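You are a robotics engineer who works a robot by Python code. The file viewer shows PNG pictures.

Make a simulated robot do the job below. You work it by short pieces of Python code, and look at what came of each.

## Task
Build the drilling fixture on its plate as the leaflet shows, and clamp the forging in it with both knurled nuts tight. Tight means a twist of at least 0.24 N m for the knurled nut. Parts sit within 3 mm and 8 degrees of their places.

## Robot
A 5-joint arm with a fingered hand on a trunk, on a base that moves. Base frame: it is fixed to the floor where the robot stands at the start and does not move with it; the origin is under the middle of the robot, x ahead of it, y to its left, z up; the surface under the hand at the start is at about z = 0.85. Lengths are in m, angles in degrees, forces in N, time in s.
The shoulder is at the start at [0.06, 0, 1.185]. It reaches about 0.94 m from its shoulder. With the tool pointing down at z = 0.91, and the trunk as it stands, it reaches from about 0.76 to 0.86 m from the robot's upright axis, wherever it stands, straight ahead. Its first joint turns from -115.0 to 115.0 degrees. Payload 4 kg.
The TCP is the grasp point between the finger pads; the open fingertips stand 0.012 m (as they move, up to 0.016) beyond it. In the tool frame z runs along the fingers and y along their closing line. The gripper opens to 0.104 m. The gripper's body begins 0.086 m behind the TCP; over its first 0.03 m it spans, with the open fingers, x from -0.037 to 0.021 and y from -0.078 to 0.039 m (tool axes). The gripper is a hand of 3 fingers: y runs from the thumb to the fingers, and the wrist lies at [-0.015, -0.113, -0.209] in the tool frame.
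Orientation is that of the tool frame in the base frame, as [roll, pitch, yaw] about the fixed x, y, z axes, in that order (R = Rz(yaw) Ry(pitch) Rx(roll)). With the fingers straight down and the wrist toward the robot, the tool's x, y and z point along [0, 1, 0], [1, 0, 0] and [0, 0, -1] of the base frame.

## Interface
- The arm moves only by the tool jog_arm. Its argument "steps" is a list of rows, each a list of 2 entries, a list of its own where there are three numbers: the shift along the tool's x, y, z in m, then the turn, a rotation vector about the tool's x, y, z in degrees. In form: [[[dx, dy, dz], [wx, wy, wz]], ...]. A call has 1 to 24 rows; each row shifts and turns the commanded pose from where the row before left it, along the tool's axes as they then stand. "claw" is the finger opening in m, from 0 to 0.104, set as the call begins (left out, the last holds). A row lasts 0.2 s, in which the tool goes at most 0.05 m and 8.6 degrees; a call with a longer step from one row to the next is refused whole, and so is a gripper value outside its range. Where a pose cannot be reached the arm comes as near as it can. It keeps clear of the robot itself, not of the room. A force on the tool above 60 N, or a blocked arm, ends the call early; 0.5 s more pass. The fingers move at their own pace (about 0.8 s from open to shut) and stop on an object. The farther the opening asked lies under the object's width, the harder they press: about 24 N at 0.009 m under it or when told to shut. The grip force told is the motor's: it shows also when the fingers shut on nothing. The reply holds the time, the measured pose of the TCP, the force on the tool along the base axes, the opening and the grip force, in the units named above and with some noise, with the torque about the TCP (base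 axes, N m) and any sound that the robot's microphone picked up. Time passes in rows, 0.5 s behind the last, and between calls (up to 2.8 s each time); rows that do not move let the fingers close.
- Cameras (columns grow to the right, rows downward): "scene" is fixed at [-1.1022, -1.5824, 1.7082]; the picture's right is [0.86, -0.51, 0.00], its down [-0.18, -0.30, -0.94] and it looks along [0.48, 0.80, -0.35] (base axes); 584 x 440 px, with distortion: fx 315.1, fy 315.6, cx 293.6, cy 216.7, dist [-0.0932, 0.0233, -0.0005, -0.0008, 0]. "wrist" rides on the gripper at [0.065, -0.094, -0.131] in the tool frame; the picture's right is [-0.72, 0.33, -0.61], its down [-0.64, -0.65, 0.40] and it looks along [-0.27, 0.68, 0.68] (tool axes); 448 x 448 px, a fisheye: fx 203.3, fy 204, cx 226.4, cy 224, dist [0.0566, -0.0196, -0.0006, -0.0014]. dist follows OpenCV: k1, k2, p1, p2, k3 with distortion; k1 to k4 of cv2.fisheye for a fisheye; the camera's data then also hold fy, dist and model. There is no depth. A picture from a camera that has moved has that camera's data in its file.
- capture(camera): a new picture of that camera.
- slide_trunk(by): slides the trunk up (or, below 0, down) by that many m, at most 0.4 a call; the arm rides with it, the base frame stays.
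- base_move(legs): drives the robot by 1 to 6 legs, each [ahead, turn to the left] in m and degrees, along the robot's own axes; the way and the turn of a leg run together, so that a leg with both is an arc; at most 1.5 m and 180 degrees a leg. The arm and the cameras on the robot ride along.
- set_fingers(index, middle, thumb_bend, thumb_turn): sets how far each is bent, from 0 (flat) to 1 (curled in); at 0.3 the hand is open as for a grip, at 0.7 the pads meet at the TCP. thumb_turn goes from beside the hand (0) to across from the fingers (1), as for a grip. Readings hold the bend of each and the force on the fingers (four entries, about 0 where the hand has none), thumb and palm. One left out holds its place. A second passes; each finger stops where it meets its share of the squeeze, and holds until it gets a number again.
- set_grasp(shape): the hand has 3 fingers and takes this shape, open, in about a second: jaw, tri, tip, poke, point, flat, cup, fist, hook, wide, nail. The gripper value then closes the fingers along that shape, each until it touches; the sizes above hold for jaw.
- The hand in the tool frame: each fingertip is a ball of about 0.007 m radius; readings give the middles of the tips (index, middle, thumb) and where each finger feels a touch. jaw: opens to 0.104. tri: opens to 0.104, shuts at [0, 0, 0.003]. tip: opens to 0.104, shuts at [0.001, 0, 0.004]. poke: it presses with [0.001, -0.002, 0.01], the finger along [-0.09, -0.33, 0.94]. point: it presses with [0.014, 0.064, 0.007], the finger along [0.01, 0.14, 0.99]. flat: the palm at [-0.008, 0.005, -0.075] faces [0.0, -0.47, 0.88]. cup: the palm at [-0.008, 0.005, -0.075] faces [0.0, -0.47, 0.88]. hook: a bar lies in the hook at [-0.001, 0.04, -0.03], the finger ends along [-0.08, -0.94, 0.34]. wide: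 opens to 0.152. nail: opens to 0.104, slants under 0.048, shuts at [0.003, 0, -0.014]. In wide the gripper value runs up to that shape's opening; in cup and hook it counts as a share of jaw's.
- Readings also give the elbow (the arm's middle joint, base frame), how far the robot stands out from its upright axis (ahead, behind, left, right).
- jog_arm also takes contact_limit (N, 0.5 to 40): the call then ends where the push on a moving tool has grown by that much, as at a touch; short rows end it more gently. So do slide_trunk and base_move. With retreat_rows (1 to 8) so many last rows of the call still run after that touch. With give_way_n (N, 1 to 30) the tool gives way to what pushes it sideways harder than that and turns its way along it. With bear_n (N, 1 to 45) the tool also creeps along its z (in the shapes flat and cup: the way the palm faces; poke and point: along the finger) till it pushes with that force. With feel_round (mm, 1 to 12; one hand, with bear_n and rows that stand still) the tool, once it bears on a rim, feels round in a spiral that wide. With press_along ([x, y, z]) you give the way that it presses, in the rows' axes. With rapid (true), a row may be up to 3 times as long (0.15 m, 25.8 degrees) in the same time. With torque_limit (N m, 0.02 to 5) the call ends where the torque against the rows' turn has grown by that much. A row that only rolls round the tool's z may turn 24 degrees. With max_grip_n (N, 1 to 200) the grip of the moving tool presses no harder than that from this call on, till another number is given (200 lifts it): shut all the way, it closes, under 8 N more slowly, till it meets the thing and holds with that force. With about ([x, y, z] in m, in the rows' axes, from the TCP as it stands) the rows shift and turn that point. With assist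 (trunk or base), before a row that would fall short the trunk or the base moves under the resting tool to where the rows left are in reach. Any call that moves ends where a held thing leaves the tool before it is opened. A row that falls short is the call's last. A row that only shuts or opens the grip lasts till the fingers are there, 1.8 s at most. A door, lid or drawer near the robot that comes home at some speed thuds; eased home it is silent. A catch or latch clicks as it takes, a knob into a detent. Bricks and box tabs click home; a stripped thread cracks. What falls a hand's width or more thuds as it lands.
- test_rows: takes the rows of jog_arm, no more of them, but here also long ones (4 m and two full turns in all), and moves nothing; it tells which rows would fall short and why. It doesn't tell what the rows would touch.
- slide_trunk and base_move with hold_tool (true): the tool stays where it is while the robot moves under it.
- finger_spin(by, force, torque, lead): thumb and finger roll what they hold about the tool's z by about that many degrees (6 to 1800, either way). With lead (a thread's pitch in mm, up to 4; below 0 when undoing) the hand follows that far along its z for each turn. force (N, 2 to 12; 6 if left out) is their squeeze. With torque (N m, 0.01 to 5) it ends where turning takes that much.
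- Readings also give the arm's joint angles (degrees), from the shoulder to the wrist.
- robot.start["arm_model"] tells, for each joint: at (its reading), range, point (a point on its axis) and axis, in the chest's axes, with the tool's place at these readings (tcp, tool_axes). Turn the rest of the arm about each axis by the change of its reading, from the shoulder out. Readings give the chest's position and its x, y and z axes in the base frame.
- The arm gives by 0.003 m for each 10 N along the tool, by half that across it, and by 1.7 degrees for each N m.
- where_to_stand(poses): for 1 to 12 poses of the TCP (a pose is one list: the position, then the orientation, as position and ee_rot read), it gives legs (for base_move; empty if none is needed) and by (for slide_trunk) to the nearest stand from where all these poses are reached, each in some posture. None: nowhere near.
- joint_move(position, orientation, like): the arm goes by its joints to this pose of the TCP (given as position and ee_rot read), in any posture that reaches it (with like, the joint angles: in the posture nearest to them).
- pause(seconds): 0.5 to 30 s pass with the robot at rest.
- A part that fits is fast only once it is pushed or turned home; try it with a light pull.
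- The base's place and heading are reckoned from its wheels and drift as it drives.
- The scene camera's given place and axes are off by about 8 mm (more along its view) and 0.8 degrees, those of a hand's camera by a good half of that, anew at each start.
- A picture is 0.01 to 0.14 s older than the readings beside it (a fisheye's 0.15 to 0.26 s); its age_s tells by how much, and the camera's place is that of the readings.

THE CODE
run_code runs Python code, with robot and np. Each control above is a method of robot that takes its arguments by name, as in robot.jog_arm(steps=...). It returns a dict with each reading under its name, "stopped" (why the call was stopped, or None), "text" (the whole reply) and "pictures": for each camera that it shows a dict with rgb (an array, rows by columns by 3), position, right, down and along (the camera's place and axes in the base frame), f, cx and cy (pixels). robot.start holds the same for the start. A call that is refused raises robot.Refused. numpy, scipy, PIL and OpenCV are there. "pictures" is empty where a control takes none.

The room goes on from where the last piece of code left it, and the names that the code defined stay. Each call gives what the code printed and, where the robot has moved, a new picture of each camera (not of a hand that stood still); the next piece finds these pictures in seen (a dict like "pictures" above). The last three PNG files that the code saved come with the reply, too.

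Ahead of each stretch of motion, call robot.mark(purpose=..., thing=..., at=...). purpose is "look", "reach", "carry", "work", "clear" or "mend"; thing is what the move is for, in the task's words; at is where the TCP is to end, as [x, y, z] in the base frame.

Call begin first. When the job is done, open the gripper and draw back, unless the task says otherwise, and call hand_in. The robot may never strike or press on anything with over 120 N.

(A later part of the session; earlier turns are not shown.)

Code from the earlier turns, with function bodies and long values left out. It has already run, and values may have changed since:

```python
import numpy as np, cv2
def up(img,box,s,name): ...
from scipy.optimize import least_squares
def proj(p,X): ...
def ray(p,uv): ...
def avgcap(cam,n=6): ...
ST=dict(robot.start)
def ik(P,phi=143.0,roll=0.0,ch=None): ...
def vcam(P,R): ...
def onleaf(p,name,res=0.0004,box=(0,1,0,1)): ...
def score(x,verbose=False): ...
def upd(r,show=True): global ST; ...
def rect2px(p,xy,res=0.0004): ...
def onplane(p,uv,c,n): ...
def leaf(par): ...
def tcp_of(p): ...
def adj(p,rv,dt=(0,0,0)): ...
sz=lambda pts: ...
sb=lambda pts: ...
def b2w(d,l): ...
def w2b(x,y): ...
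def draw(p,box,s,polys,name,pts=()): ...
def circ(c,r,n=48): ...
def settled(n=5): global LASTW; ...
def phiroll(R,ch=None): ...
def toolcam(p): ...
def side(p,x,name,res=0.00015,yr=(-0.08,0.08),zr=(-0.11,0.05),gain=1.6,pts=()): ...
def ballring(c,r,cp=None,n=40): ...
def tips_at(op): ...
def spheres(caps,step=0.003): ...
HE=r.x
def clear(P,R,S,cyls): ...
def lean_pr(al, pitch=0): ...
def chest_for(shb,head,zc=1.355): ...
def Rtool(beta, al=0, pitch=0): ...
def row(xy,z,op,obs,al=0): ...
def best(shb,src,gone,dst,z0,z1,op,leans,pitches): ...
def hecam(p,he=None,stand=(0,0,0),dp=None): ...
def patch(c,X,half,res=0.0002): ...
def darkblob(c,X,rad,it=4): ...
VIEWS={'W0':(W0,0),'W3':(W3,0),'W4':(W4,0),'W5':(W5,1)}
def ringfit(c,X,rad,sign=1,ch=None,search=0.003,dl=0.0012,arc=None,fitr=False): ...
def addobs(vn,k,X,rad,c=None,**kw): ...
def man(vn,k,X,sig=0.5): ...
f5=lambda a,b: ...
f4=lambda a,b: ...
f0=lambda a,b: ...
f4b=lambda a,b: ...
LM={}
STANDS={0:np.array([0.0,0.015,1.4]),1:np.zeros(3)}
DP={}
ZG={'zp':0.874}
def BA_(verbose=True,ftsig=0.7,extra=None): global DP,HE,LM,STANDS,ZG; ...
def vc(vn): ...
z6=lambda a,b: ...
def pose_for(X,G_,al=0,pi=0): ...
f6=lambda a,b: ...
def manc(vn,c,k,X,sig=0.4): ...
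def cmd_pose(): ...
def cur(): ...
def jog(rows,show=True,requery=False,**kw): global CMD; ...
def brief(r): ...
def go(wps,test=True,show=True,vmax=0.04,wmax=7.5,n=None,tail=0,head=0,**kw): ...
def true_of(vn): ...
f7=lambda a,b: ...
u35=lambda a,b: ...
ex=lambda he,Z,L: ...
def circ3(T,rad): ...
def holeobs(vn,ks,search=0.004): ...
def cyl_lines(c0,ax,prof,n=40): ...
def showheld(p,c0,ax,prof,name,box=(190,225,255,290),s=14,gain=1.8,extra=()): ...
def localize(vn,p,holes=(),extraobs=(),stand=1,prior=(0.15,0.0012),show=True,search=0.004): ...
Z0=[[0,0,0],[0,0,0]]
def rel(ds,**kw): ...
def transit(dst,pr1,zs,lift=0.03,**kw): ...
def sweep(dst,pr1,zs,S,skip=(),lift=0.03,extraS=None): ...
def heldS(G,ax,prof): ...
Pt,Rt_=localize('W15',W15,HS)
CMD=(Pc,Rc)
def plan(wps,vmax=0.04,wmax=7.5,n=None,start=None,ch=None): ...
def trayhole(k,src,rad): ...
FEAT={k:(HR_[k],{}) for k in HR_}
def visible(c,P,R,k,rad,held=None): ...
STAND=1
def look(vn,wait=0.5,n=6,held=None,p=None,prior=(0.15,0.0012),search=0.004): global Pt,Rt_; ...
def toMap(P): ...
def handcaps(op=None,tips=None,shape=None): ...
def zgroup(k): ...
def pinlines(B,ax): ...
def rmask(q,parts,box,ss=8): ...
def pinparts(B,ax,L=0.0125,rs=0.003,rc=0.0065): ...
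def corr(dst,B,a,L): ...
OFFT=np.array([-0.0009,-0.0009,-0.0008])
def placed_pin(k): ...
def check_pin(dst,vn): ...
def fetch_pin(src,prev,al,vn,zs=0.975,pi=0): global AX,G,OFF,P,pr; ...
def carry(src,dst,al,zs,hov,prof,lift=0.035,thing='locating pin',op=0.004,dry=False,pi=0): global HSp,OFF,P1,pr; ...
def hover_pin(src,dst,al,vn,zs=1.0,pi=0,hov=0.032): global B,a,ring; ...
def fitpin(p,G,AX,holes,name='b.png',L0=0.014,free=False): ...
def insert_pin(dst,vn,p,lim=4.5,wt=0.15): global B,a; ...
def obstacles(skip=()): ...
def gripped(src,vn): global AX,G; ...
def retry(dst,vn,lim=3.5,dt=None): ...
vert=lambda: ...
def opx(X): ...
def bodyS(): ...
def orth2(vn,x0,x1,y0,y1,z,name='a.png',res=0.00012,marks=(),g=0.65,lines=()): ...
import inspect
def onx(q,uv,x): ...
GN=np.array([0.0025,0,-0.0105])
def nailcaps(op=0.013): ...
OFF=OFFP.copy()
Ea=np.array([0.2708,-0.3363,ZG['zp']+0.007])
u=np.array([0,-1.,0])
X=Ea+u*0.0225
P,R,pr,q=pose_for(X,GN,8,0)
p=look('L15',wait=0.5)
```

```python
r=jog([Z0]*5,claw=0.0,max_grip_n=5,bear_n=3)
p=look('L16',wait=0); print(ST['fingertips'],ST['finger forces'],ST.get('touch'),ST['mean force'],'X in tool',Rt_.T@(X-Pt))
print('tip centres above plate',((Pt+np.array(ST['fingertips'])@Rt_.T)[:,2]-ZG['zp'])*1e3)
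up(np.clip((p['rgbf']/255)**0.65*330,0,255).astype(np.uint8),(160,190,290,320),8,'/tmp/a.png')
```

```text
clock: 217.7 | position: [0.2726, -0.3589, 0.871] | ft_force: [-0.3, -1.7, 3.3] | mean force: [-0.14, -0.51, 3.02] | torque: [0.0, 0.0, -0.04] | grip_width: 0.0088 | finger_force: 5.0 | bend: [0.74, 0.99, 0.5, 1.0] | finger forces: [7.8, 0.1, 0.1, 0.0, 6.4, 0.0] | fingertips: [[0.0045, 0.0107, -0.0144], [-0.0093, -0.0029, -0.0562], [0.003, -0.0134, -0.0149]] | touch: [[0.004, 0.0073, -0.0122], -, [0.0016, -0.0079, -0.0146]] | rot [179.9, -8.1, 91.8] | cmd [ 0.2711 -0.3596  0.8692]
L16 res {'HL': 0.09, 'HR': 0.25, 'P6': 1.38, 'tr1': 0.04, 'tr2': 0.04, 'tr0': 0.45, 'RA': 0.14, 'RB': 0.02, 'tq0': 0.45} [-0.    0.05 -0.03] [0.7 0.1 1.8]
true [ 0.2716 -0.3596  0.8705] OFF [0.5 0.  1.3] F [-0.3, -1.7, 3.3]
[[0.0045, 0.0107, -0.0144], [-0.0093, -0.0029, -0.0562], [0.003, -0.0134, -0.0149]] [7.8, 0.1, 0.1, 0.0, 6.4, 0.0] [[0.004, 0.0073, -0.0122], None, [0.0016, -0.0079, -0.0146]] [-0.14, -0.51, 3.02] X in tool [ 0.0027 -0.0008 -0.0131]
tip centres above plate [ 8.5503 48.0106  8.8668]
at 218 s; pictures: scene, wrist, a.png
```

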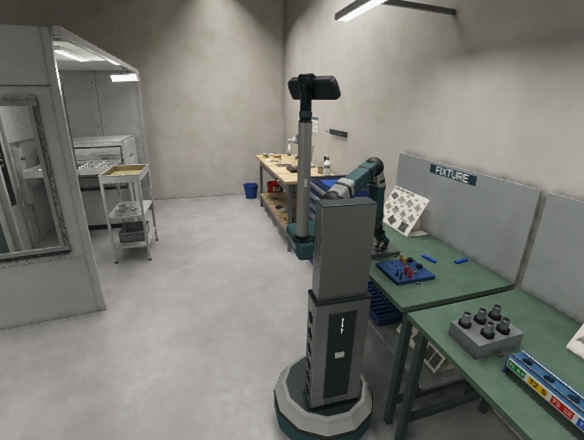

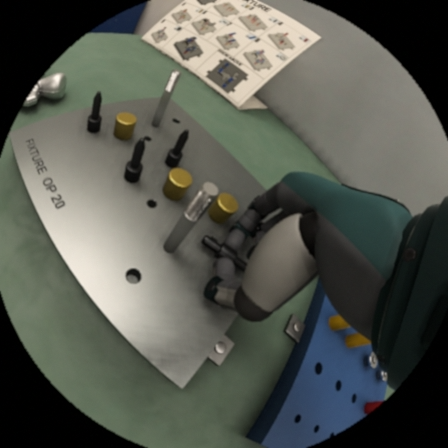

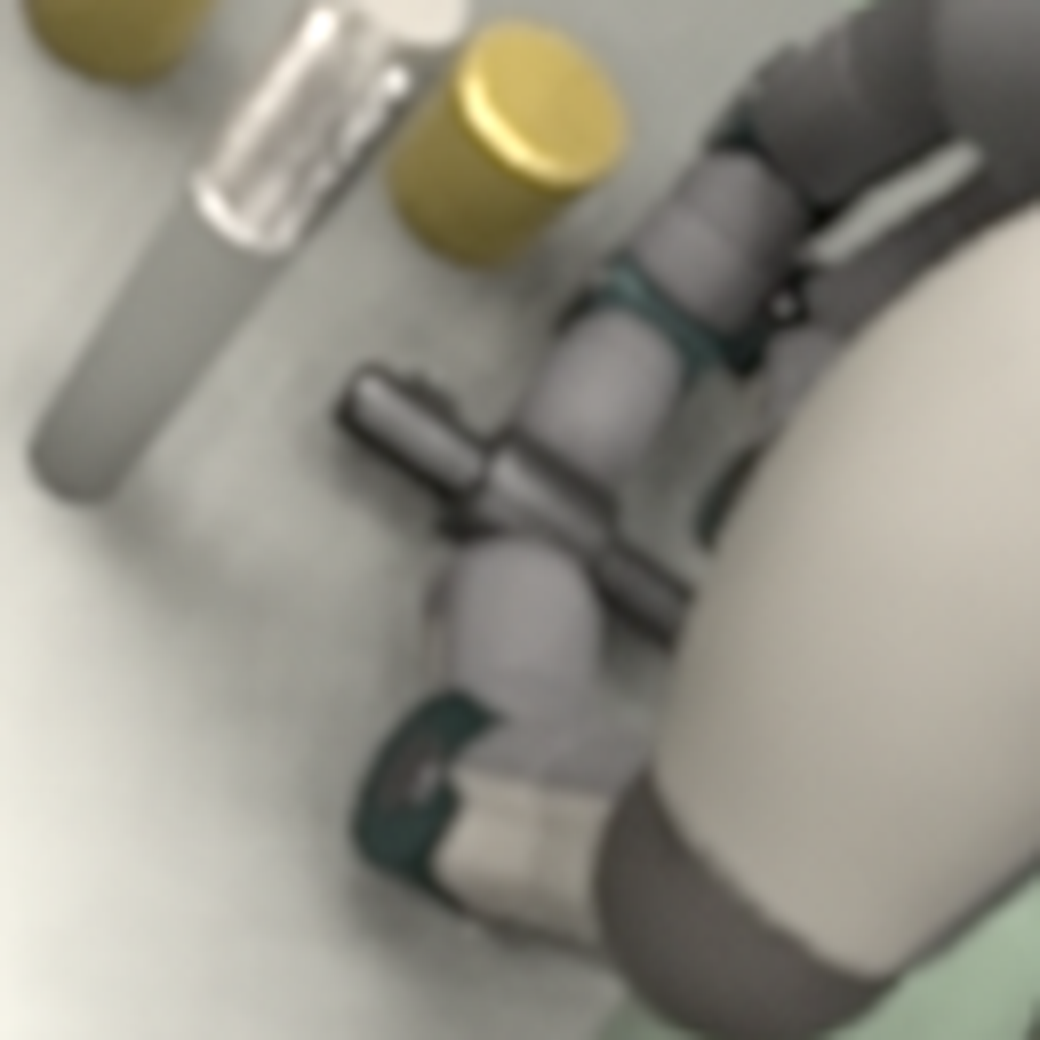

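```python
print(type(bodyS)); 
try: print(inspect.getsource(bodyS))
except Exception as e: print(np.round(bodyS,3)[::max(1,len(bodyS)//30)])
Gc=Rt_.T@(X-Pt); Ua=Rt_.T@np.array([0,1.,0]); print(Gc,Ua)
def polyd(X,poly):
    return np.array([-cv2.pointPolygonTest(poly,(float(a),float(b)),True) for a,b in X[:,:2]*1000])/1000
PL=(np.array([LM[k][:2] for k in('cBL','cBR','cTR','cTL')])*1000).astype(np.float32); TRY=(np.array([LM[k][:2] for k in('tBL','tBR','tTR','tTL')])*1000).astype(np.float32)
def slabs(P,R,S):
    X=P+S[:,:3]@R.T; out={}
    for nm,poly,z in(('plate',PL,ZG['zp']),('tray',TRY,ZG['zt'])):
        d=polyd(X,poly); dz=X[:,2]-z; out[nm]=round(float((np.where(dz>0,np.hypot(np.maximum(d,0),dz),np.maximum(d,dz))-S[:,3]).min()*1e3),1)
    out['bench']=round(float((X[:,2]-S[:,3]).min()*1e3-850),1); return out
```

```text
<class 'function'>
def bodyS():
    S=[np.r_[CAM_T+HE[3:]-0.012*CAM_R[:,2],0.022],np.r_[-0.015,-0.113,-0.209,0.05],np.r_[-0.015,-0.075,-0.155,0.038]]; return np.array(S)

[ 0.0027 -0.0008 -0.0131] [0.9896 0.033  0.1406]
at 218 s; pictures: none, as the robot has not moved
```

```python
def nailS():
    T=np.array(ST['fingertips']); ti=T[0]; tt=T[2]
    di=ti+[0.001,0.014,-0.006]; pi_=np.array([0.008,0.040,-0.038]); mi=np.array([0.013,0.031,-0.070])
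    ip=tt+[0.001,-0.020,-0.005]; mc=np.array([0.006,-0.040,-0.052]); m=np.array([0.007,-0.032,-0.088])
    caps=[(ti,di,.0075),(di,pi_,.0088),(pi_,mi,.0095),(tt,ip,.008),(ip,mc,.0095),(mc,m,.014)]
    caps+=[(np.array([-0.009,0.031,-0.070]),np.array([-0.0095,0.021,-0.025]),.0092),(np.array([-0.0095,0.021,-0.025]),np.array([-0.01,-0.002,-0.025]),.0085)]
    caps+=[(np.array([x,0.025,-0.075]),np.array([x,-0.06,-0.122]),.013) for x in(0.011,-0.002,-0.015)]
    return spheres(caps)
SN=nailS(); Et=Gc+Ua*0.0225
for h in('tr0','tr1','tr2'):
  for al in(-55,-60,-65,-70,-75):
    for pi in(0,-10):
        P,R,pr,q=pose_for(LM[h]+[0,0,-0.007],Et,al,pi); ok=ik(P,*pr)[2]; tilt=np.degrees(np.arccos(-(R@Ua)[2])); ob=obstacles()
        c1=clear(P,R,SN,ob); c2=clear(P,R,bodyS(),ob)
        print(h,al,pi,ok,q.round(0)[[0,1,3,5,6]],'tilt %.1f'%tilt,(R@Ua).round(2),'hand',slabs(P,R,SN),round(c1[0]*1e3),c1[1],'body',slabs(P,R,bodyS()),round(c2[0]*1e3),c2[1])
```

```text
tr0 -55 0 True [ 74.  71. 125. -79. -67.] tilt 27.0 [-0.31  0.33 -0.89] hand {'plate': 60.0, 'tray': 4.9, 'bench': 26.3} 27 s0 body {'plate': 131.2, 'tray': 57.0, 'bench': 35.0} 107 p4
tr0 -55 -10 True [ 75.  75. 124. -89. -59.] tilt 29.3 [-0.18  0.46 -0.87] hand {'plate': 67.1, 'tray': 0.3, 'bench': 21.7} 28 s0 body {'plate': 131.4, 'tray': 55.2, 'bench': 16.7} 100 p4
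tr0 -60 0 True [ 74.  73. 125. -84. -71.] tilt 22.0 [-0.26  0.27 -0.93] hand {'plate': 57.7, 'tray': 5.5, 'bench': 27.0} 31 s0 body {'plate': 127.6, 'tray': 54.3, 'bench': 23.7} 107 p4
tr0 -60 -10 True [ 75.  78. 123. -94. -63.] tilt 24.8 [-0.13  0.4  -0.91] hand {'plate': 64.1, 'tray': 0.5, 'bench': 22.0} 31 s0 body {'plate': 128.4, 'tray': 54.2, 'bench': 5.5} 101 p4
tr0 -65 0 True [ 74.  76. 124. -90. -74.] tilt 17.0 [-0.21  0.21 -0.96] hand {'plate': 55.5, 'tray': 6.0, 'bench': 27.4} 34 s0 body {'plate': 124.4, 'tray': 52.5, 'bench': 12.1} 107 p4
tr0 -65 -10 True [ 74.  80. 122. -99. -66.] tilt 20.6 [-0.08  0.34 -0.94] hand {'plate': 61.3, 'tray': 0.6, 'bench': 22.1} 35 s0 body {'plate': 125.6, 'tray': 53.9, 'bench': -5.9} 103 p4
tr0 -70 0 True [ 73.  79. 123. -96. -78.] tilt 12.0 [-0.14  0.15 -0.98] hand {'plate': 53.5, 'tray': 6.1, 'bench': 27.6} 36 s0 body {'plate': 121.5, 'tray': 51.6, 'bench': 0.4} 108 p4
tr0 -70 -10 True [  74.   83.  120. -104.  -70.] tilt 16.8 [-0.03  0.29 -0.96] hand {'plate': 58.8, 'tray': 0.5, 'bench': 22.0} 37 s0 body {'plate': 123.1, 'tray': 50.1, 'bench': -17.4} 104 p4
tr0 -75 0 True [  73.   82.  121. -101.  -81.] tilt 7.1 [-0.08  0.1  -0.99] hand {'plate': 51.9, 'tray': 5.8, 'bench': 27.2} 38 s0 body {'plate': 119.0, 'tray': 51.0, 'bench': -11.4} 109 p4
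tr0 -75 -10 True [  74.   86.  118. -109.  -73.] tilt 13.7 [ 0.03  0.24 -0.97] hand {'plate': 56.5, 'tray': 0.2, 'bench': 21.7} 39 s0 body {'plate': 121.0, 'tray': 46.0, 'bench': -29.0} 106 p4
tr1 -55 0 True [ 80.  71. 126. -80. -67.] tilt 27.0 [-0.28  0.36 -0.89] hand {'plate': 99.4, 'tray': 4.9, 'bench': 26.3} 24 s1 body {'plate': 157.4, 'tray': 59.2, 'bench': 35.0} 84 p4
tr1 -55 -10 True [ 81.  75. 125. -90. -59.] tilt 29.3 [-0.13  0.47 -0.87] hand {'plate': 105.9, 'tray': 0.3, 'bench': 21.7} 26 s1 body {'plate': 157.2, 'tray': 56.9, 'bench': 16.7} 80 p4
tr1 -60 0 True [ 79.  73. 126. -86. -71.] tilt 22.0 [-0.24  0.29 -0.93] hand {'plate': 97.0, 'tray': 5.5, 'bench': 27.0} 28 s1 body {'plate': 153.7, 'tray': 57.0, 'bench': 23.7} 85 p4
tr1 -60 -10 True [ 80.  78. 124. -95. -63.] tilt 24.8 [-0.1   0.41 -0.91] hand {'plate': 102.9, 'tray': 0.5, 'bench': 22.0} 30 s1 body {'plate': 155.0, 'tray': 56.4, 'bench': 5.5} 81 p4
tr1 -65 0 True [ 79.  76. 125. -91. -74.] tilt 17.0 [-0.19  0.23 -0.96] hand {'plate': 95.0, 'tray': 6.0, 'bench': 27.4} 32 s1 body {'plate': 150.4, 'tray': 55.6, 'bench': 12.1} 86 p4
tr1 -65 -10 True [  80.   81.  123. -100.  -66.] tilt 20.6 [-0.05  0.35 -0.94] hand {'plate': 100.3, 'tray': 0.6, 'bench': 22.1} 33 s1 body {'plate': 152.1, 'tray': 56.1, 'bench': -5.9} 83 p4
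tr1 -70 0 True [ 79.  79. 124. -97. -78.] tilt 12.0 [-0.13  0.16 -0.98] hand {'plate': 93.2, 'tray': 6.1, 'bench': 27.6} 35 s1 body {'plate': 147.4, 'tray': 55.1, 'bench': 0.4} 87 p4
tr1 -70 -10 True [  80.   83.  121. -105.  -70.] tilt 16.8 [-0.    0.29 -0.96] hand {'plate': 98.0, 'tray': 0.5, 'bench': 22.0} 36 s1 body {'plate': 149.5, 'tray': 51.6, 'bench': -17.4} 85 p4
tr1 -75 0 True [  78.   82.  122. -102.  -81.] tilt 7.1 [-0.07  0.1  -0.99] hand {'plate': 91.8, 'tray': 5.8, 'bench': 27.2} 37 s1 body {'plate': 144.8, 'tray': 53.2, 'bench': -11.4} 89 p4
tr1 -75 -10 True [  79.   86.  119. -110.  -73.] tilt 13.7 [ 0.05  0.23 -0.97] hand {'plate': 95.9, 'tray': 0.2, 'bench': 21.7} 38 s1 body {'plate': 147.2, 'tray': 47.6, 'bench': -29.0} 88 p4
tr2 -55 0 True [ 86.  71. 127. -80. -67.] tilt 27.0 [-0.24  0.38 -0.89] hand {'plate': 140.6, 'tray': 4.9, 'bench': 26.3} 7 h0 body {'plate': 184.7, 'tray': 59.5, 'bench': 35.0} 66 p4
tr2 -55 -10 True [ 86.  76. 126. -91. -59.] tilt 29.3 [-0.08  0.48 -0.87] hand {'plate': 146.6, 'tray': 0.3, 'bench': 21.7} 9 h0 body {'plate': 181.8, 'tray': 56.7, 'bench': 16.7} 64 p4
tr2 -60 0 True [ 85.  74. 126. -86. -71.] tilt 22.0 [-0.21  0.31 -0.93] hand {'plate': 138.0, 'tray': 5.5, 'bench': 27.0} 7 h0 body {'plate': 180.6, 'tray': 57.7, 'bench': 23.7} 67 p4
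tr2 -60 -10 True [ 86.  78. 125. -96. -63.] tilt 24.8 [-0.05  0.42 -0.91] hand {'plate': 143.4, 'tray': 0.5, 'bench': 22.0} 10 h0 body {'plate': 181.7, 'tray': 56.4, 'bench': 5.5} 65 p4
tr2 -65 0 True [ 85.  76. 125. -92. -74.] tilt 17.0 [-0.16  0.24 -0.96] hand {'plate': 135.7, 'tray': 6.0, 'bench': 27.4} 9 h0 body {'plate': 176.9, 'tray': 56.7, 'bench': 12.1} 68 p4
tr2 -65 -10 True [  86.   81.  123. -101.  -66.] tilt 20.6 [-0.02  0.35 -0.94] hand {'plate': 140.6, 'tray': 0.6, 'bench': 22.1} 10 h0 body {'plate': 178.5, 'tray': 56.4, 'bench': -5.9} 67 p4
tr2 -70 0 True [ 84.  79. 124. -98. -78.] tilt 12.0 [-0.11  0.18 -0.98] hand {'plate': 133.6, 'tray': 6.1, 'bench': 27.6} 10 h0 body {'plate': 173.5, 'tray': 56.6, 'bench': 0.4} 69 p4
tr2 -70 -10 True [  85.   84.  122. -106.  -70.] tilt 16.8 [ 0.03  0.29 -0.96] hand {'plate': 138.0, 'tray': 0.5, 'bench': 22.0} 11 h0 body {'plate': 175.5, 'tray': 51.9, 'bench': -17.4} 69 p4
tr2 -75 0 True [  84.   82.  122. -103.  -81.] tilt 7.1 [-0.06  0.11 -0.99] hand {'plate': 131.9, 'tray': 5.8, 'bench': 27.2} 11 h0 body {'plate': 170.6, 'tray': 53.1, 'bench': -11.4} 71 p4
tr2 -75 -10 True [  85.   86.  120. -110.  -73.] tilt 13.7 [ 0.08  0.22 -0.97] hand {'plate': 135.8, 'tray': 0.2, 'bench': 21.7} 12 h0 body {'plate': 173.0, 'tray': 47.8, 'bench': -29.0} 72 p4
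at 218 s; pictures: none, as the robot has not moved
```

```python
for al,pi in((-66,3),(-68,5),(-70,6)):
    P,R,pr,q=pose_for(LM['tr0']+[0,0,-0.008],Et,al,pi); print(al,pi,'tilt %.1f'%np.degrees(np.arccos(-(R@Ua)[2])),slabs(P,R,SN),slabs(P,R,bodyS()))
robot.mark(purpose='mend',thing='locating pin',at=P.tolist())
r=rel([[0,0,0.004],[0,0,0.008],[0,0,0.006]])
p=look('L17',wait=0.5); print(ST['fingertips'],ST['finger forces'],ST.get('touch'))
up(np.clip((p['rgbf']/255)**0.65*330,0,255).astype(np.uint8),(160,190,290,320),8,'/tmp/a.png')
```

```text
-66 3 tilt 15.9 {'plate': 53.2, 'tray': 4.0, 'bench': 25.4} {'plate': 122.8, 'tray': 51.8, 'bench': 14.1}
-68 5 tilt 14.2 {'plate': 51.6, 'tray': 3.0, 'bench': 24.4} {'plate': 121.3, 'tray': 51.1, 'bench': 12.9}
-70 6 tilt 12.5 {'plate': 50.7, 'tray': 2.5, 'bench': 23.9} {'plate': 120.0, 'tray': 50.4, 'bench': 9.9}
clock: 218.8 | position: [0.2701, -0.3593, 0.8877] | ft_force: [-0.8, 0.6, -1.1] | torque: [0.0, -0.02, 0.0] | grip_width: 0.0089 | finger_force: 3.0 | bend: [0.74, 0.98, 0.5, 1.0] | finger forces: [4.2, 0.1, 0.1, 0.1, 4.2, 0.1] | fingertips: [[0.0033, 0.0113, -0.0131], [-0.0086, -0.0034, -0.0536], [0.003, -0.0134, -0.0149]] | touch: [[0.0031, 0.0061, -0.0141], -, [0.0031, -0.008, -0.0158]] | rot [-180.0, -8.1, 91.8] | cmd [ 0.2711 -0.3596  0.8872]
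L17 res {'HL': 0.05, 'HR': 0.12, 'P2': 0.02, 'P6': 0.97, 'w0': 0.38, 'tr1': 0.07, 'tr2': 0.07, 'tr0': 0.32, 'RA': 0.13, 'RB': 0.1, 'tq0': 0.59, 'tq1': 0.74} [ 0.07 -0.07  0.03] [ 0.1 -0.8 -0.4]
true [ 0.2707 -0.3598  0.8871] OFF [-0.3 -0.1 -0.1] F [-0.2, 0.3, -0.4]
[[0.0033, 0.0113, -0.0131], [-0.0086, -0.0034, -0.0536], [0.003, -0.0134, -0.0149]] [4.4, 0.1, 0.0, 0.0, 4.1, 0.0] [[0.0029, 0.0058, -0.0138], None, [0.003, -0.0081, -0.0138]]
at 219 s; pictures: scene, wrist, a.png
```

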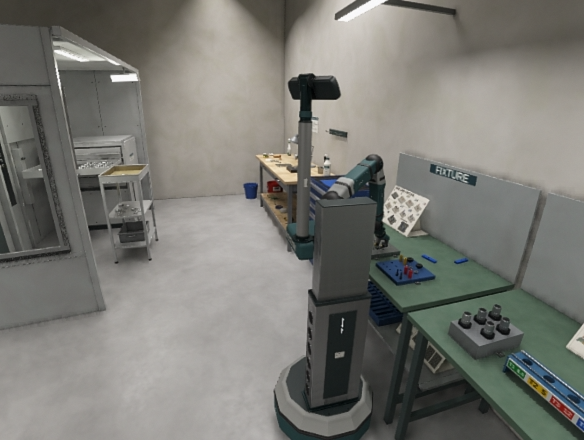

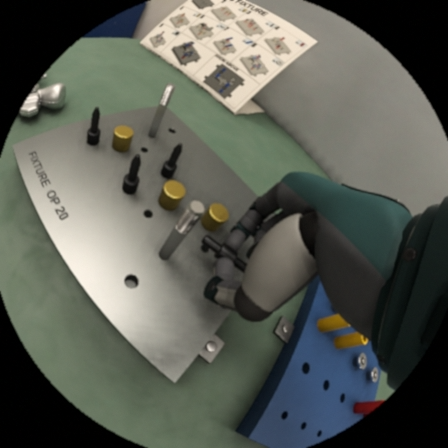

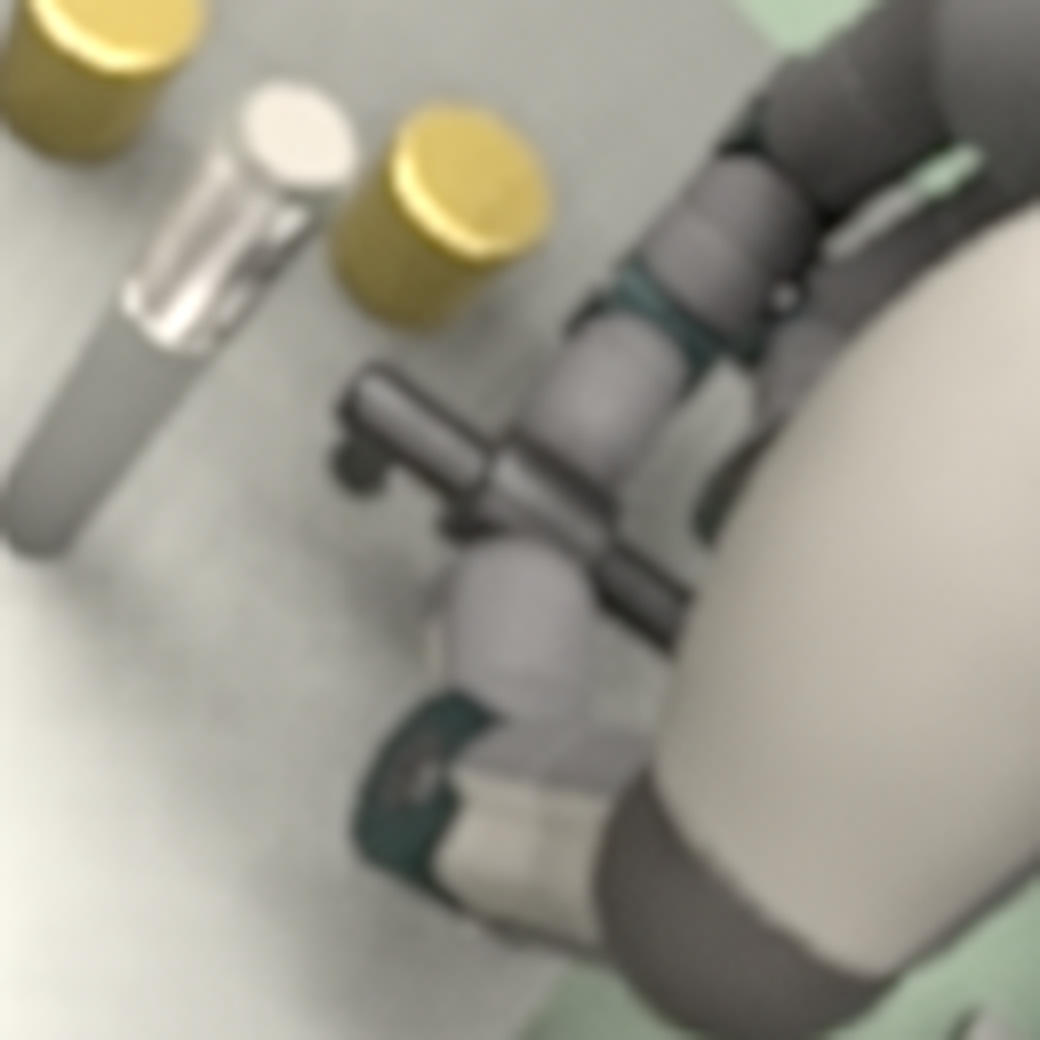

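```python
def path_clear(wps,S,skip=(),n=50):
    w=[np.r_[np.array(w_[:3]),w_[3:]] for w_ in wps]; P0,R0,ph,ro=cur()
    rows,poses,qs=plan(w,start=(P0+OFF,R0,ph,ro),n=n); ob=obstacles(skip)
    cs=[clear(P,R,S,ob) for P,R in poses]; i=int(np.argmin([c[0] for c in cs])); sl=[slabs(P,R,S) for P,R in poses]
    return (round(cs[i][0]*1e3,1),cs[i][1],i),{k:min(s[k] for s in sl) for k in sl[0]}
HSp=np.array([np.r_[Gc+Ua*s,r_] for s,r_ in[(0.019,.004),(0.013,.004),(0.004,.0075),(-0.003,.0075),(-0.012,.004),(-0.02,.004),(-0.029,.004)]])
P1,R1,pr,q=pose_for(LM['tr0']+[0,0,0.008],Et,-67,3); OFF=OFFT.copy()
wps=[np.r_[0.266,-0.385,0.908,lean_pr(3,0)],np.r_[0.245,-0.46,0.92,lean_pr(-35,1.5)],np.r_[P1+[0,0,0.008],lean_pr(-63,3)],np.r_[P1,pr]]
print(P1,path_clear(wps,np.r_[SN,HSp,bodyS()]))
r=go(wps,vmax=0.025,wmax=6)
p=look('L18',wait=0.5,held=HSp); print(ST['fingertips'],ST['finger forces'],ST.get('touch'))
showheld(p,Gc,Ua,[(0.0225,.0037),(0.0078,.0037),(0.0078,.007),(-0.006,.007)],'/tmp/a.png',box=(170,205,260,295),s=11,gain=1.6,extra=[((circ(LM['tr0'],0.0056)-Pt)@Rt_,(255,0,0))])
```

```text
[ 0.244  -0.5105  0.8986] ((np.float64(12.5), 'C', 0), {'plate': 17.3, 'tray': 7.4, 'bench': 27.8})
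clock: 223.8 | position: [0.2467, -0.5093, 0.9005] | ft_force: [-0.1, 0.1, -0.5] | torque: [0.01, 0.01, -0.01] | grip_width: 0.0094 | finger_force: 3.3 | bend: [0.74, 0.98, 0.5, 1.0] | finger forces: [4.3, 0.0, 0.1, 0.0, 4.2, 0.0] | fingertips: [[0.0039, 0.011, -0.0134], [-0.0086, -0.0034, -0.0536], [0.0022, -0.0146, -0.0143]] | touch: [[0.0027, 0.0061, -0.0136], -, [0.0021, -0.008, -0.015]] | rot [-172.5, 66.8, 149.9] | cmd [ 0.2449 -0.5096  0.8994]
Traceback (most recent call last):
  File "code49", line 29, in look
    Pt,Rt_=localize(vn,p,(),ex_,stand=STAND,prior=prior,search=search); print('true',Pt,'OFF',((Pt-toMap(CMD[0]))*1e3).round(1),'F',ST['ft_force']); return p
           ~~~~~~~~^^^^^^^^^^^^^^^^^^^^^^^^^^^^^^^^^^^^^^^^^^^^^^^^^^^
  File "code38", line 11, in localize
    r=least_squares(f,DP[vn],loss='soft_l1',x_scale=[.002]*3+[.001]*3); DP[vn]=r.x
  File "code38", line 10, in <lambda>
    f=lambda d:np.r_[((proj(hecam(p,HE,STANDS[stand],d),X)-U)/0.2).ravel(),d[:3]/np.radians(prior[0]),d[3:]/prior[1]]
                       ~~~~^^^^^^^^^^^^^^^^^^^^^^^^^^^^^^^
  File "code2", line 7, in proj
    X=np.atleast_2d(np.asarray(X,float)); c=(X-p['position'])@camR(p)
                                             ~^~~~~~~~~~~~~~
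ValueError: operands could not be broadcast together with shapes (1,0) (3,)
at 224 s; pictures: scene, wrist
```

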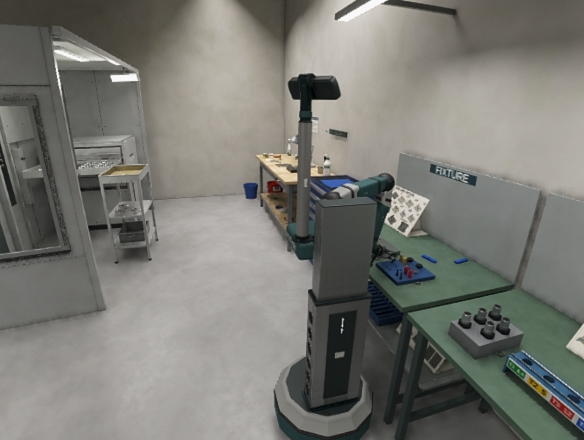

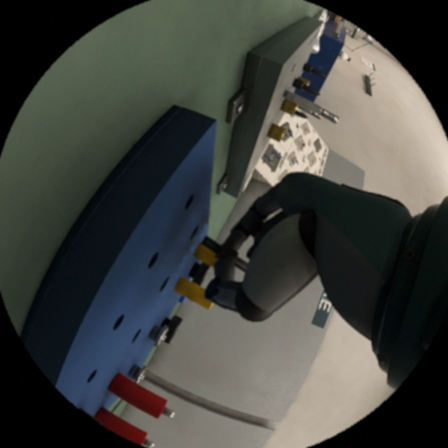

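```python
p=VIEWS['L18'][0]; c=vc('L18'); Pt,Rt_=true_of('L18'); print(Pt,Pt-CMD[0],c['position'])
q2=dict(c); q2['rgb']=np.clip((p['rgbf']/255)**0.6*420,0,255).astype(np.uint8)
polys=[(circ(LM[k],FEAT[k][0]),(255,0,0)) for k in('tr0','tr1','tr2','tq0','tq1','tq2','tq3')]
polys+=[(Pt+L@Rt_.T,(0,255,255)) for L in cyl_lines(Gc,Ua,[(0.0225,.0037),(0.0078,.0037),(0.0078,.007),(-0.006,.007)])]
draw(q2,(140,185,250,305),9,polys,'/tmp/a.png'); draw(q2,(140,185,250,305),9,[],'/tmp/b.png')
draw(q2,(60,90,350,448),3,polys+[(circ(LM[k],0.002),(255,255,0)) for k in('h0','h1')]+[(circ(LM[k],0.0085),(255,0,255)) for k in('s0','s1')]+[(circ(LM[k],0.01),(255,0,255)) for k in('RA','RB','RC')]+[(circ(LM[k],0.004),(255,0,255)) for k in('SLt','SRt')],'/tmp/c.png')
```

```text
[ 0.2473 -0.509   0.9009] [0.0024 0.0006 0.0015] [ 0.0756 -0.4968  0.9018]
at 224 s; pictures: a.png, b.png, c.png
```

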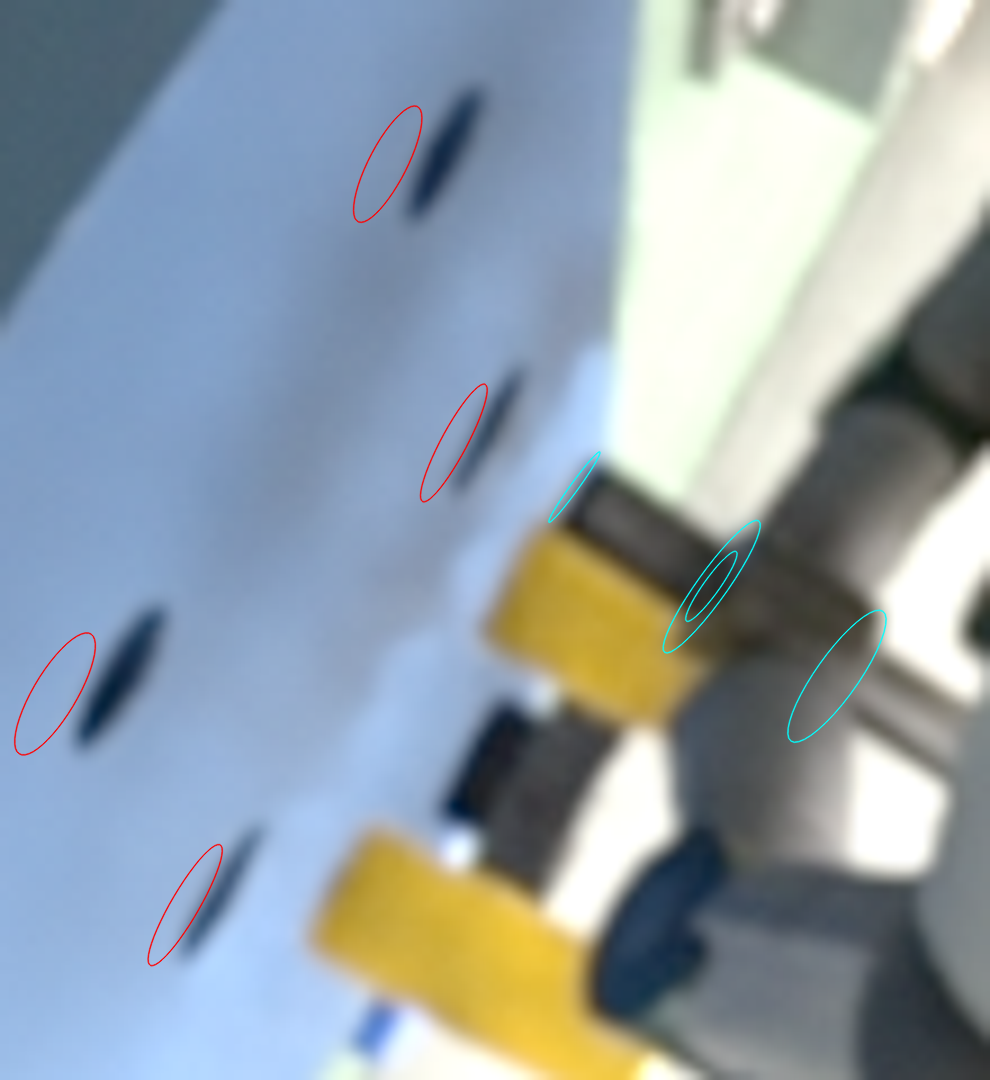

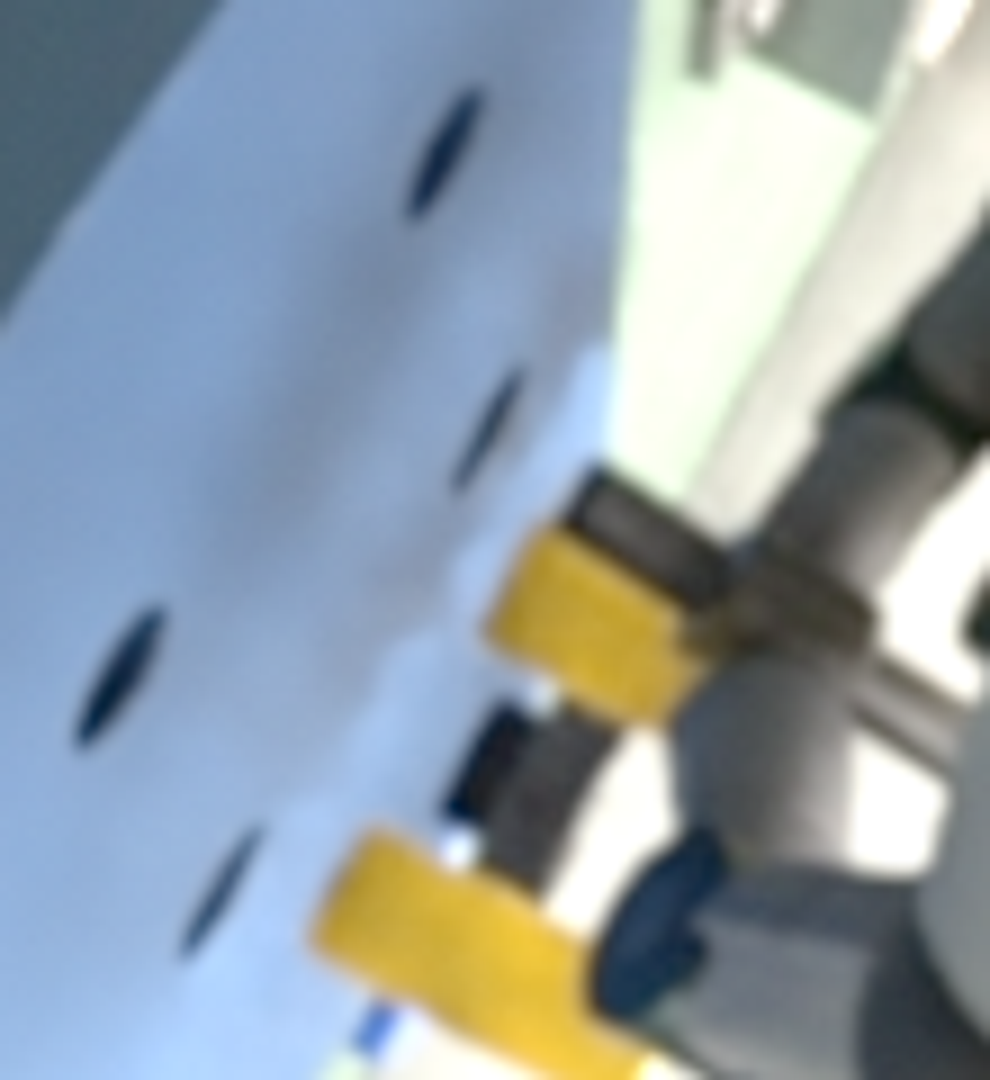

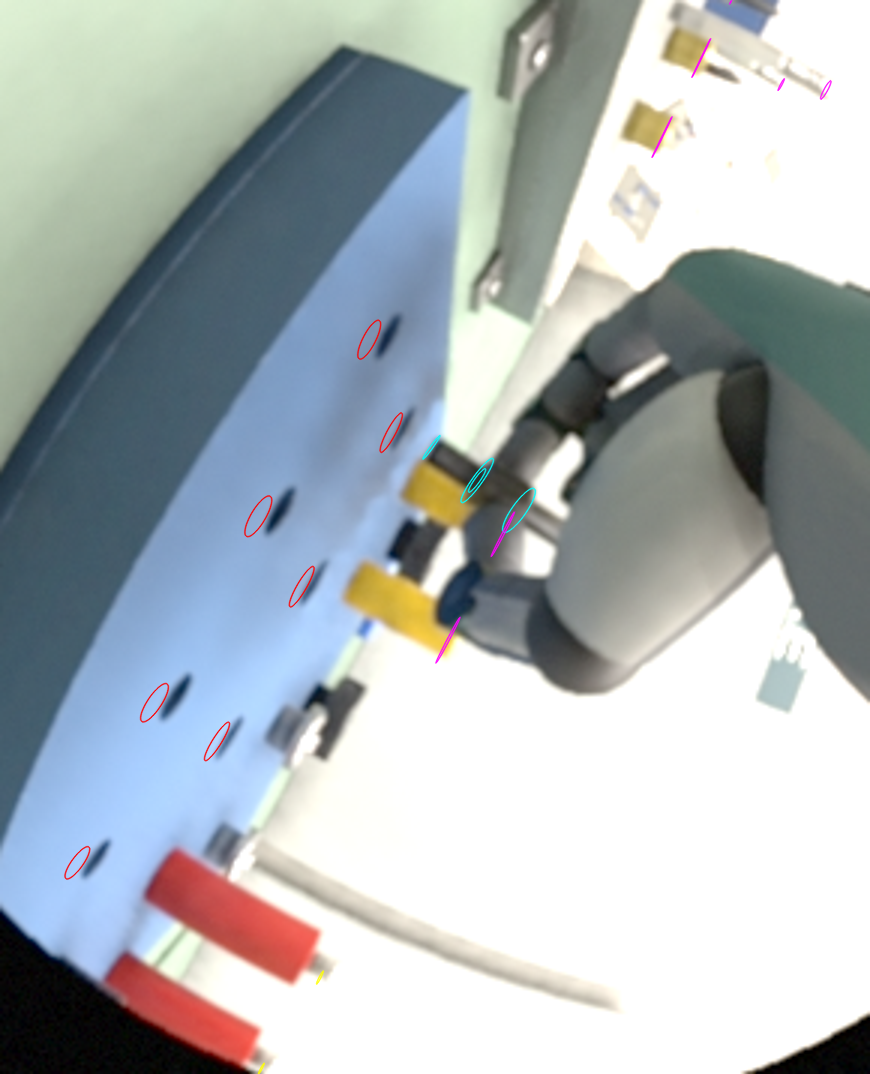

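```python
I=p['rgbf'].mean(2)
def blob(uv,rad=8):
    u0,v0=np.round(uv).astype(int); W=I[v0-rad:v0+rad+1,u0-rad:u0+rad+1]; yy,xx=np.mgrid[-rad:rad+1,-rad:rad+1]
    m=np.hypot(xx,yy)<=rad; bg=np.percentile(W[m],65); d=np.clip(bg-W-0.25*(bg-W[m].min()),0,None)*m
    return np.array([u0+(d*xx).sum()/d.sum(),v0+(d*yy).sum()/d.sum()])
g={'tq0':(388,336),'tr0':(403,430),'tq1':(281,511),'tr1':(313,582),'tq2':(176,697),'tr2':(229,738),'tq3':(96,858)}
U={k:blob(np.array(v)/3+[60,90]-.33,8 if k[1]=='q' else 7) for k,v in g.items()}; print(U)
q2['rgb']=np.clip((p['rgbf']/255)**0.8*260,0,255).astype(np.uint8)
pl=[(circ(LM[k],0.01),(255,0,255)) for k in('RA','RB','RC')]+[(circ(LM[k],0.004),(255,0,255)) for k in('SLt','SRt')]+[(circ(np.r_[LM[k][:2],ZG['zp']],0.01),(0,255,255)) for k in('RB','RC')]+[(circ(np.r_[LM['SRt'][:2],ZG['zp']],0.004),(0,255,255))]+[(np.linspace(LM['cBR'],LM['cTR'],20),(255,255,0))]
draw(q2,(225,50,350,200),7,pl,'/tmp/a.png')
q2['rgb']=np.clip((p['rgbf']/255)**0.8*330,0,255).astype(np.uint8)
pl=[(circ(LM[k],0.002),(255,255,0)) for k in('h0','h1')]+[(circ(LM[k],0.0085),(255,0,255)) for k in('s0','s1')]+[(circ(LM[k],0.0115),(255,0,255)) for k in('w0','w1')]+[(circ(LM[k],0.0175),(0,255,255)) for k in('n0','n1')]
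draw(q2,(85,235,235,448),5.5,pl,'/tmp/b.png')
for k in U:
    r_=ray(c,U[k])[0]; t=np.dot(LM[k][:2]-c['position'][:2],r_[:2])/np.dot(r_[:2],r_[:2]); Y=c['position']+t*r_; print(k,((Y-LM[k])*1e3).round(1),round(t,3))
```

```text
{'tq0': array([188.8754, 201.6625]), 'tr0': array([193.8616, 232.3484]), 'tq1': array([152.8623, 259.8894]), 'tr1': array([163.7757, 283.9561]), 'tq2': array([118.1919, 321.7879]), 'tr2': array([135.943 , 335.3629]), 'tq3': array([ 91.5122, 375.7946])}
tq0 [-0.2  1.9  2.6] 0.103
tr0 [0.  2.3 2.1] 0.155
tq1 [0.5 2.4 2.6] 0.097
tr1 [0.6 2.  1.9] 0.152
tq2 [1.5 2.3 2.3] 0.103
tr2 [1.4 2.1 2. ] 0.161
tq3 [2.  1.8 2.1] 0.119
at 224 s; pictures: a.png, b.png
```

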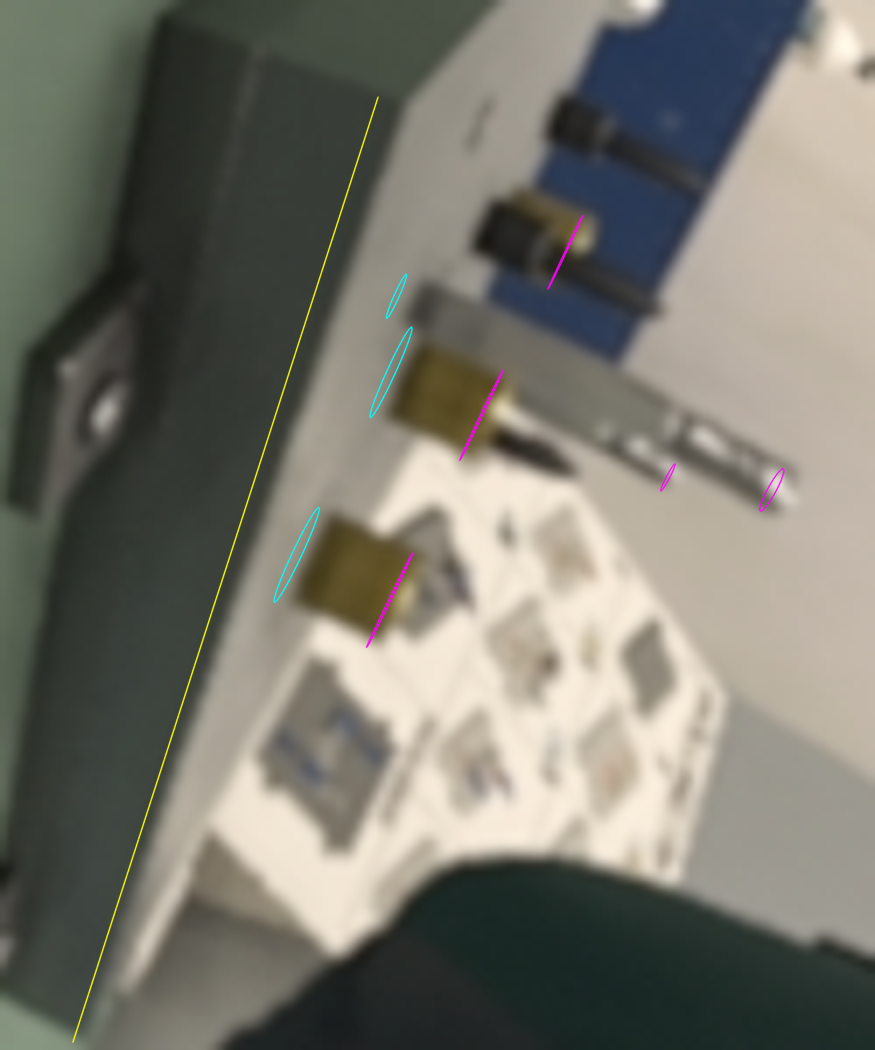

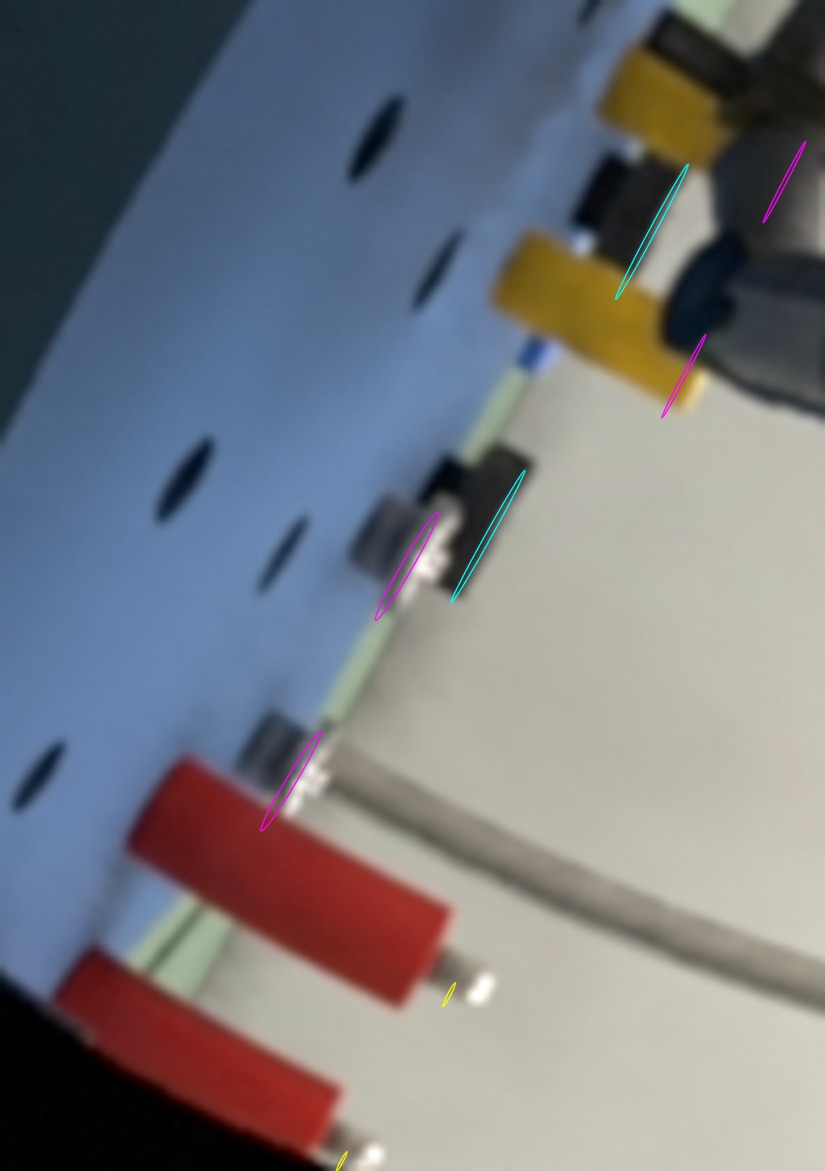

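```python
def loc_pts(vn,U,prior=(0.2,0.003)):
    global Pt,Rt_
    p=VIEWS[vn][0]; X=np.array([LM[k] for k in U]); UU=np.array([U[k] for k in U])
    f=lambda d:np.r_[((proj(hecam(p,HE,STANDS[STAND],d),X)-UU)/0.25).ravel(),d[:3]/np.radians(prior[0]),d[3:]/prior[1]]
    r=least_squares(f,np.zeros(6),loss='soft_l1',x_scale=[.002]*3+[.001]*3); DP[vn]=r.x; Pt,Rt_=true_of(vn)
    print(np.linalg.norm(proj(vc(vn),X)-UU,axis=1).round(2),np.degrees(r.x[:3]).round(2),(r.x[3:]*1e3).round(1),'true',Pt,'OFF',((Pt-CMD[0])*1e3).round(1))
loc_pts('L18',U)
qt=hecam(toolcam(p)); print(proj(qt,Et))
# shank end seen at about (583,497) in the 9x crop
uvE=np.array([583,497])/9+[140,185]-0.44; r_=ray(qt,uvE)[0]; t=np.dot(Et-qt['position'],r_); Et2=qt['position']+t*r_; print(Et,Et2)
E=Pt+Rt_@Et2; print('end',E,'minus hole',((E-LM['tr0'])*1e3).round(1),'axis',Rt_@Ua)
```

```text
[0.09 0.38 0.13 0.64 0.14 0.2  0.11] [ 0.01 -0.24  0.08] [-1.8 -2.  -1.8] true [ 0.2455 -0.511   0.8991] OFF [ 0.6 -1.4 -0.3]
[[203.3111 238.6166]]
[ 0.025  -0.     -0.0099] [ 0.0239 -0.0003 -0.01  ]
end [ 0.2299 -0.5009  0.881 ] minus hole [ 1.6 -0.9  9.6] axis [-0.2144  0.1405 -0.9667]
at 224 s; pictures: none, as the robot has not moved
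```

```python
r=rel([[-0.001,0.0005,-0.003],[-0.0006,0.0003,-0.003],[0,0,-0.003],[-0.0002,0.0001,-0.003],[-0.0003,0.0002,-0.003],[-0.0003,0.0002,-0.003]],contact_limit=2.0)
upd(robot.pause(seconds=0.5),False); p=avgcap('wrist',6); VIEWS['L19']=(p,1); DP['L19']=DP['L18']*0.7; c=vc('L19'); print(ST['mean force'],ST['finger forces'],ST['touch'])
q2=dict(c); q2['rgb']=np.clip((p['rgbf']/255)**0.6*420,0,255).astype(np.uint8); Pt,Rt_=true_of('L19')
polys=[(circ(LM[k],FEAT[k][0]),(255,0,0)) for k in('tr0','tr1','tr2','tq0','tq1','tq2','tq3')]
polys+=[(Pt+L@Rt_.T,(0,255,255)) for L in cyl_lines(Gc,Ua,[(0.0215,.0037),(0.0070,.007)])]
draw(q2,(165,190,265,300),9,polys,'/tmp/a.png')
```

```text
clock: 225.8 | position: [0.2433, -0.5083, 0.8825] | ft_force: [-0.1, 0.4, -0.4] | torque: [0.02, 0.0, -0.04] | grip_width: 0.0094 | finger_force: 2.8 | bend: [0.74, 0.98, 0.5, 1.0] | finger forces: [4.3, 0.0, 0.1, 0.1, 4.3, 0.1] | fingertips: [[0.0039, 0.011, -0.0134], [-0.0086, -0.0034, -0.0536], [0.0022, -0.0146, -0.0143]] | touch: [[0.0031, 0.0062, -0.0135], -, [0.0019, -0.0079, -0.0154]] | rot [-172.6, 66.6, 150.0] | cmd [ 0.2425 -0.5083  0.8814]
[0.17, 0.31, -0.27] [4.3, 0.0, 0.1, 0.0, 4.4, 0.1] [[0.0028, 0.0056, -0.0142], None, [0.0016, -0.008, -0.0154]]
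at 226 s; pictures: scene, wrist, a.png
```

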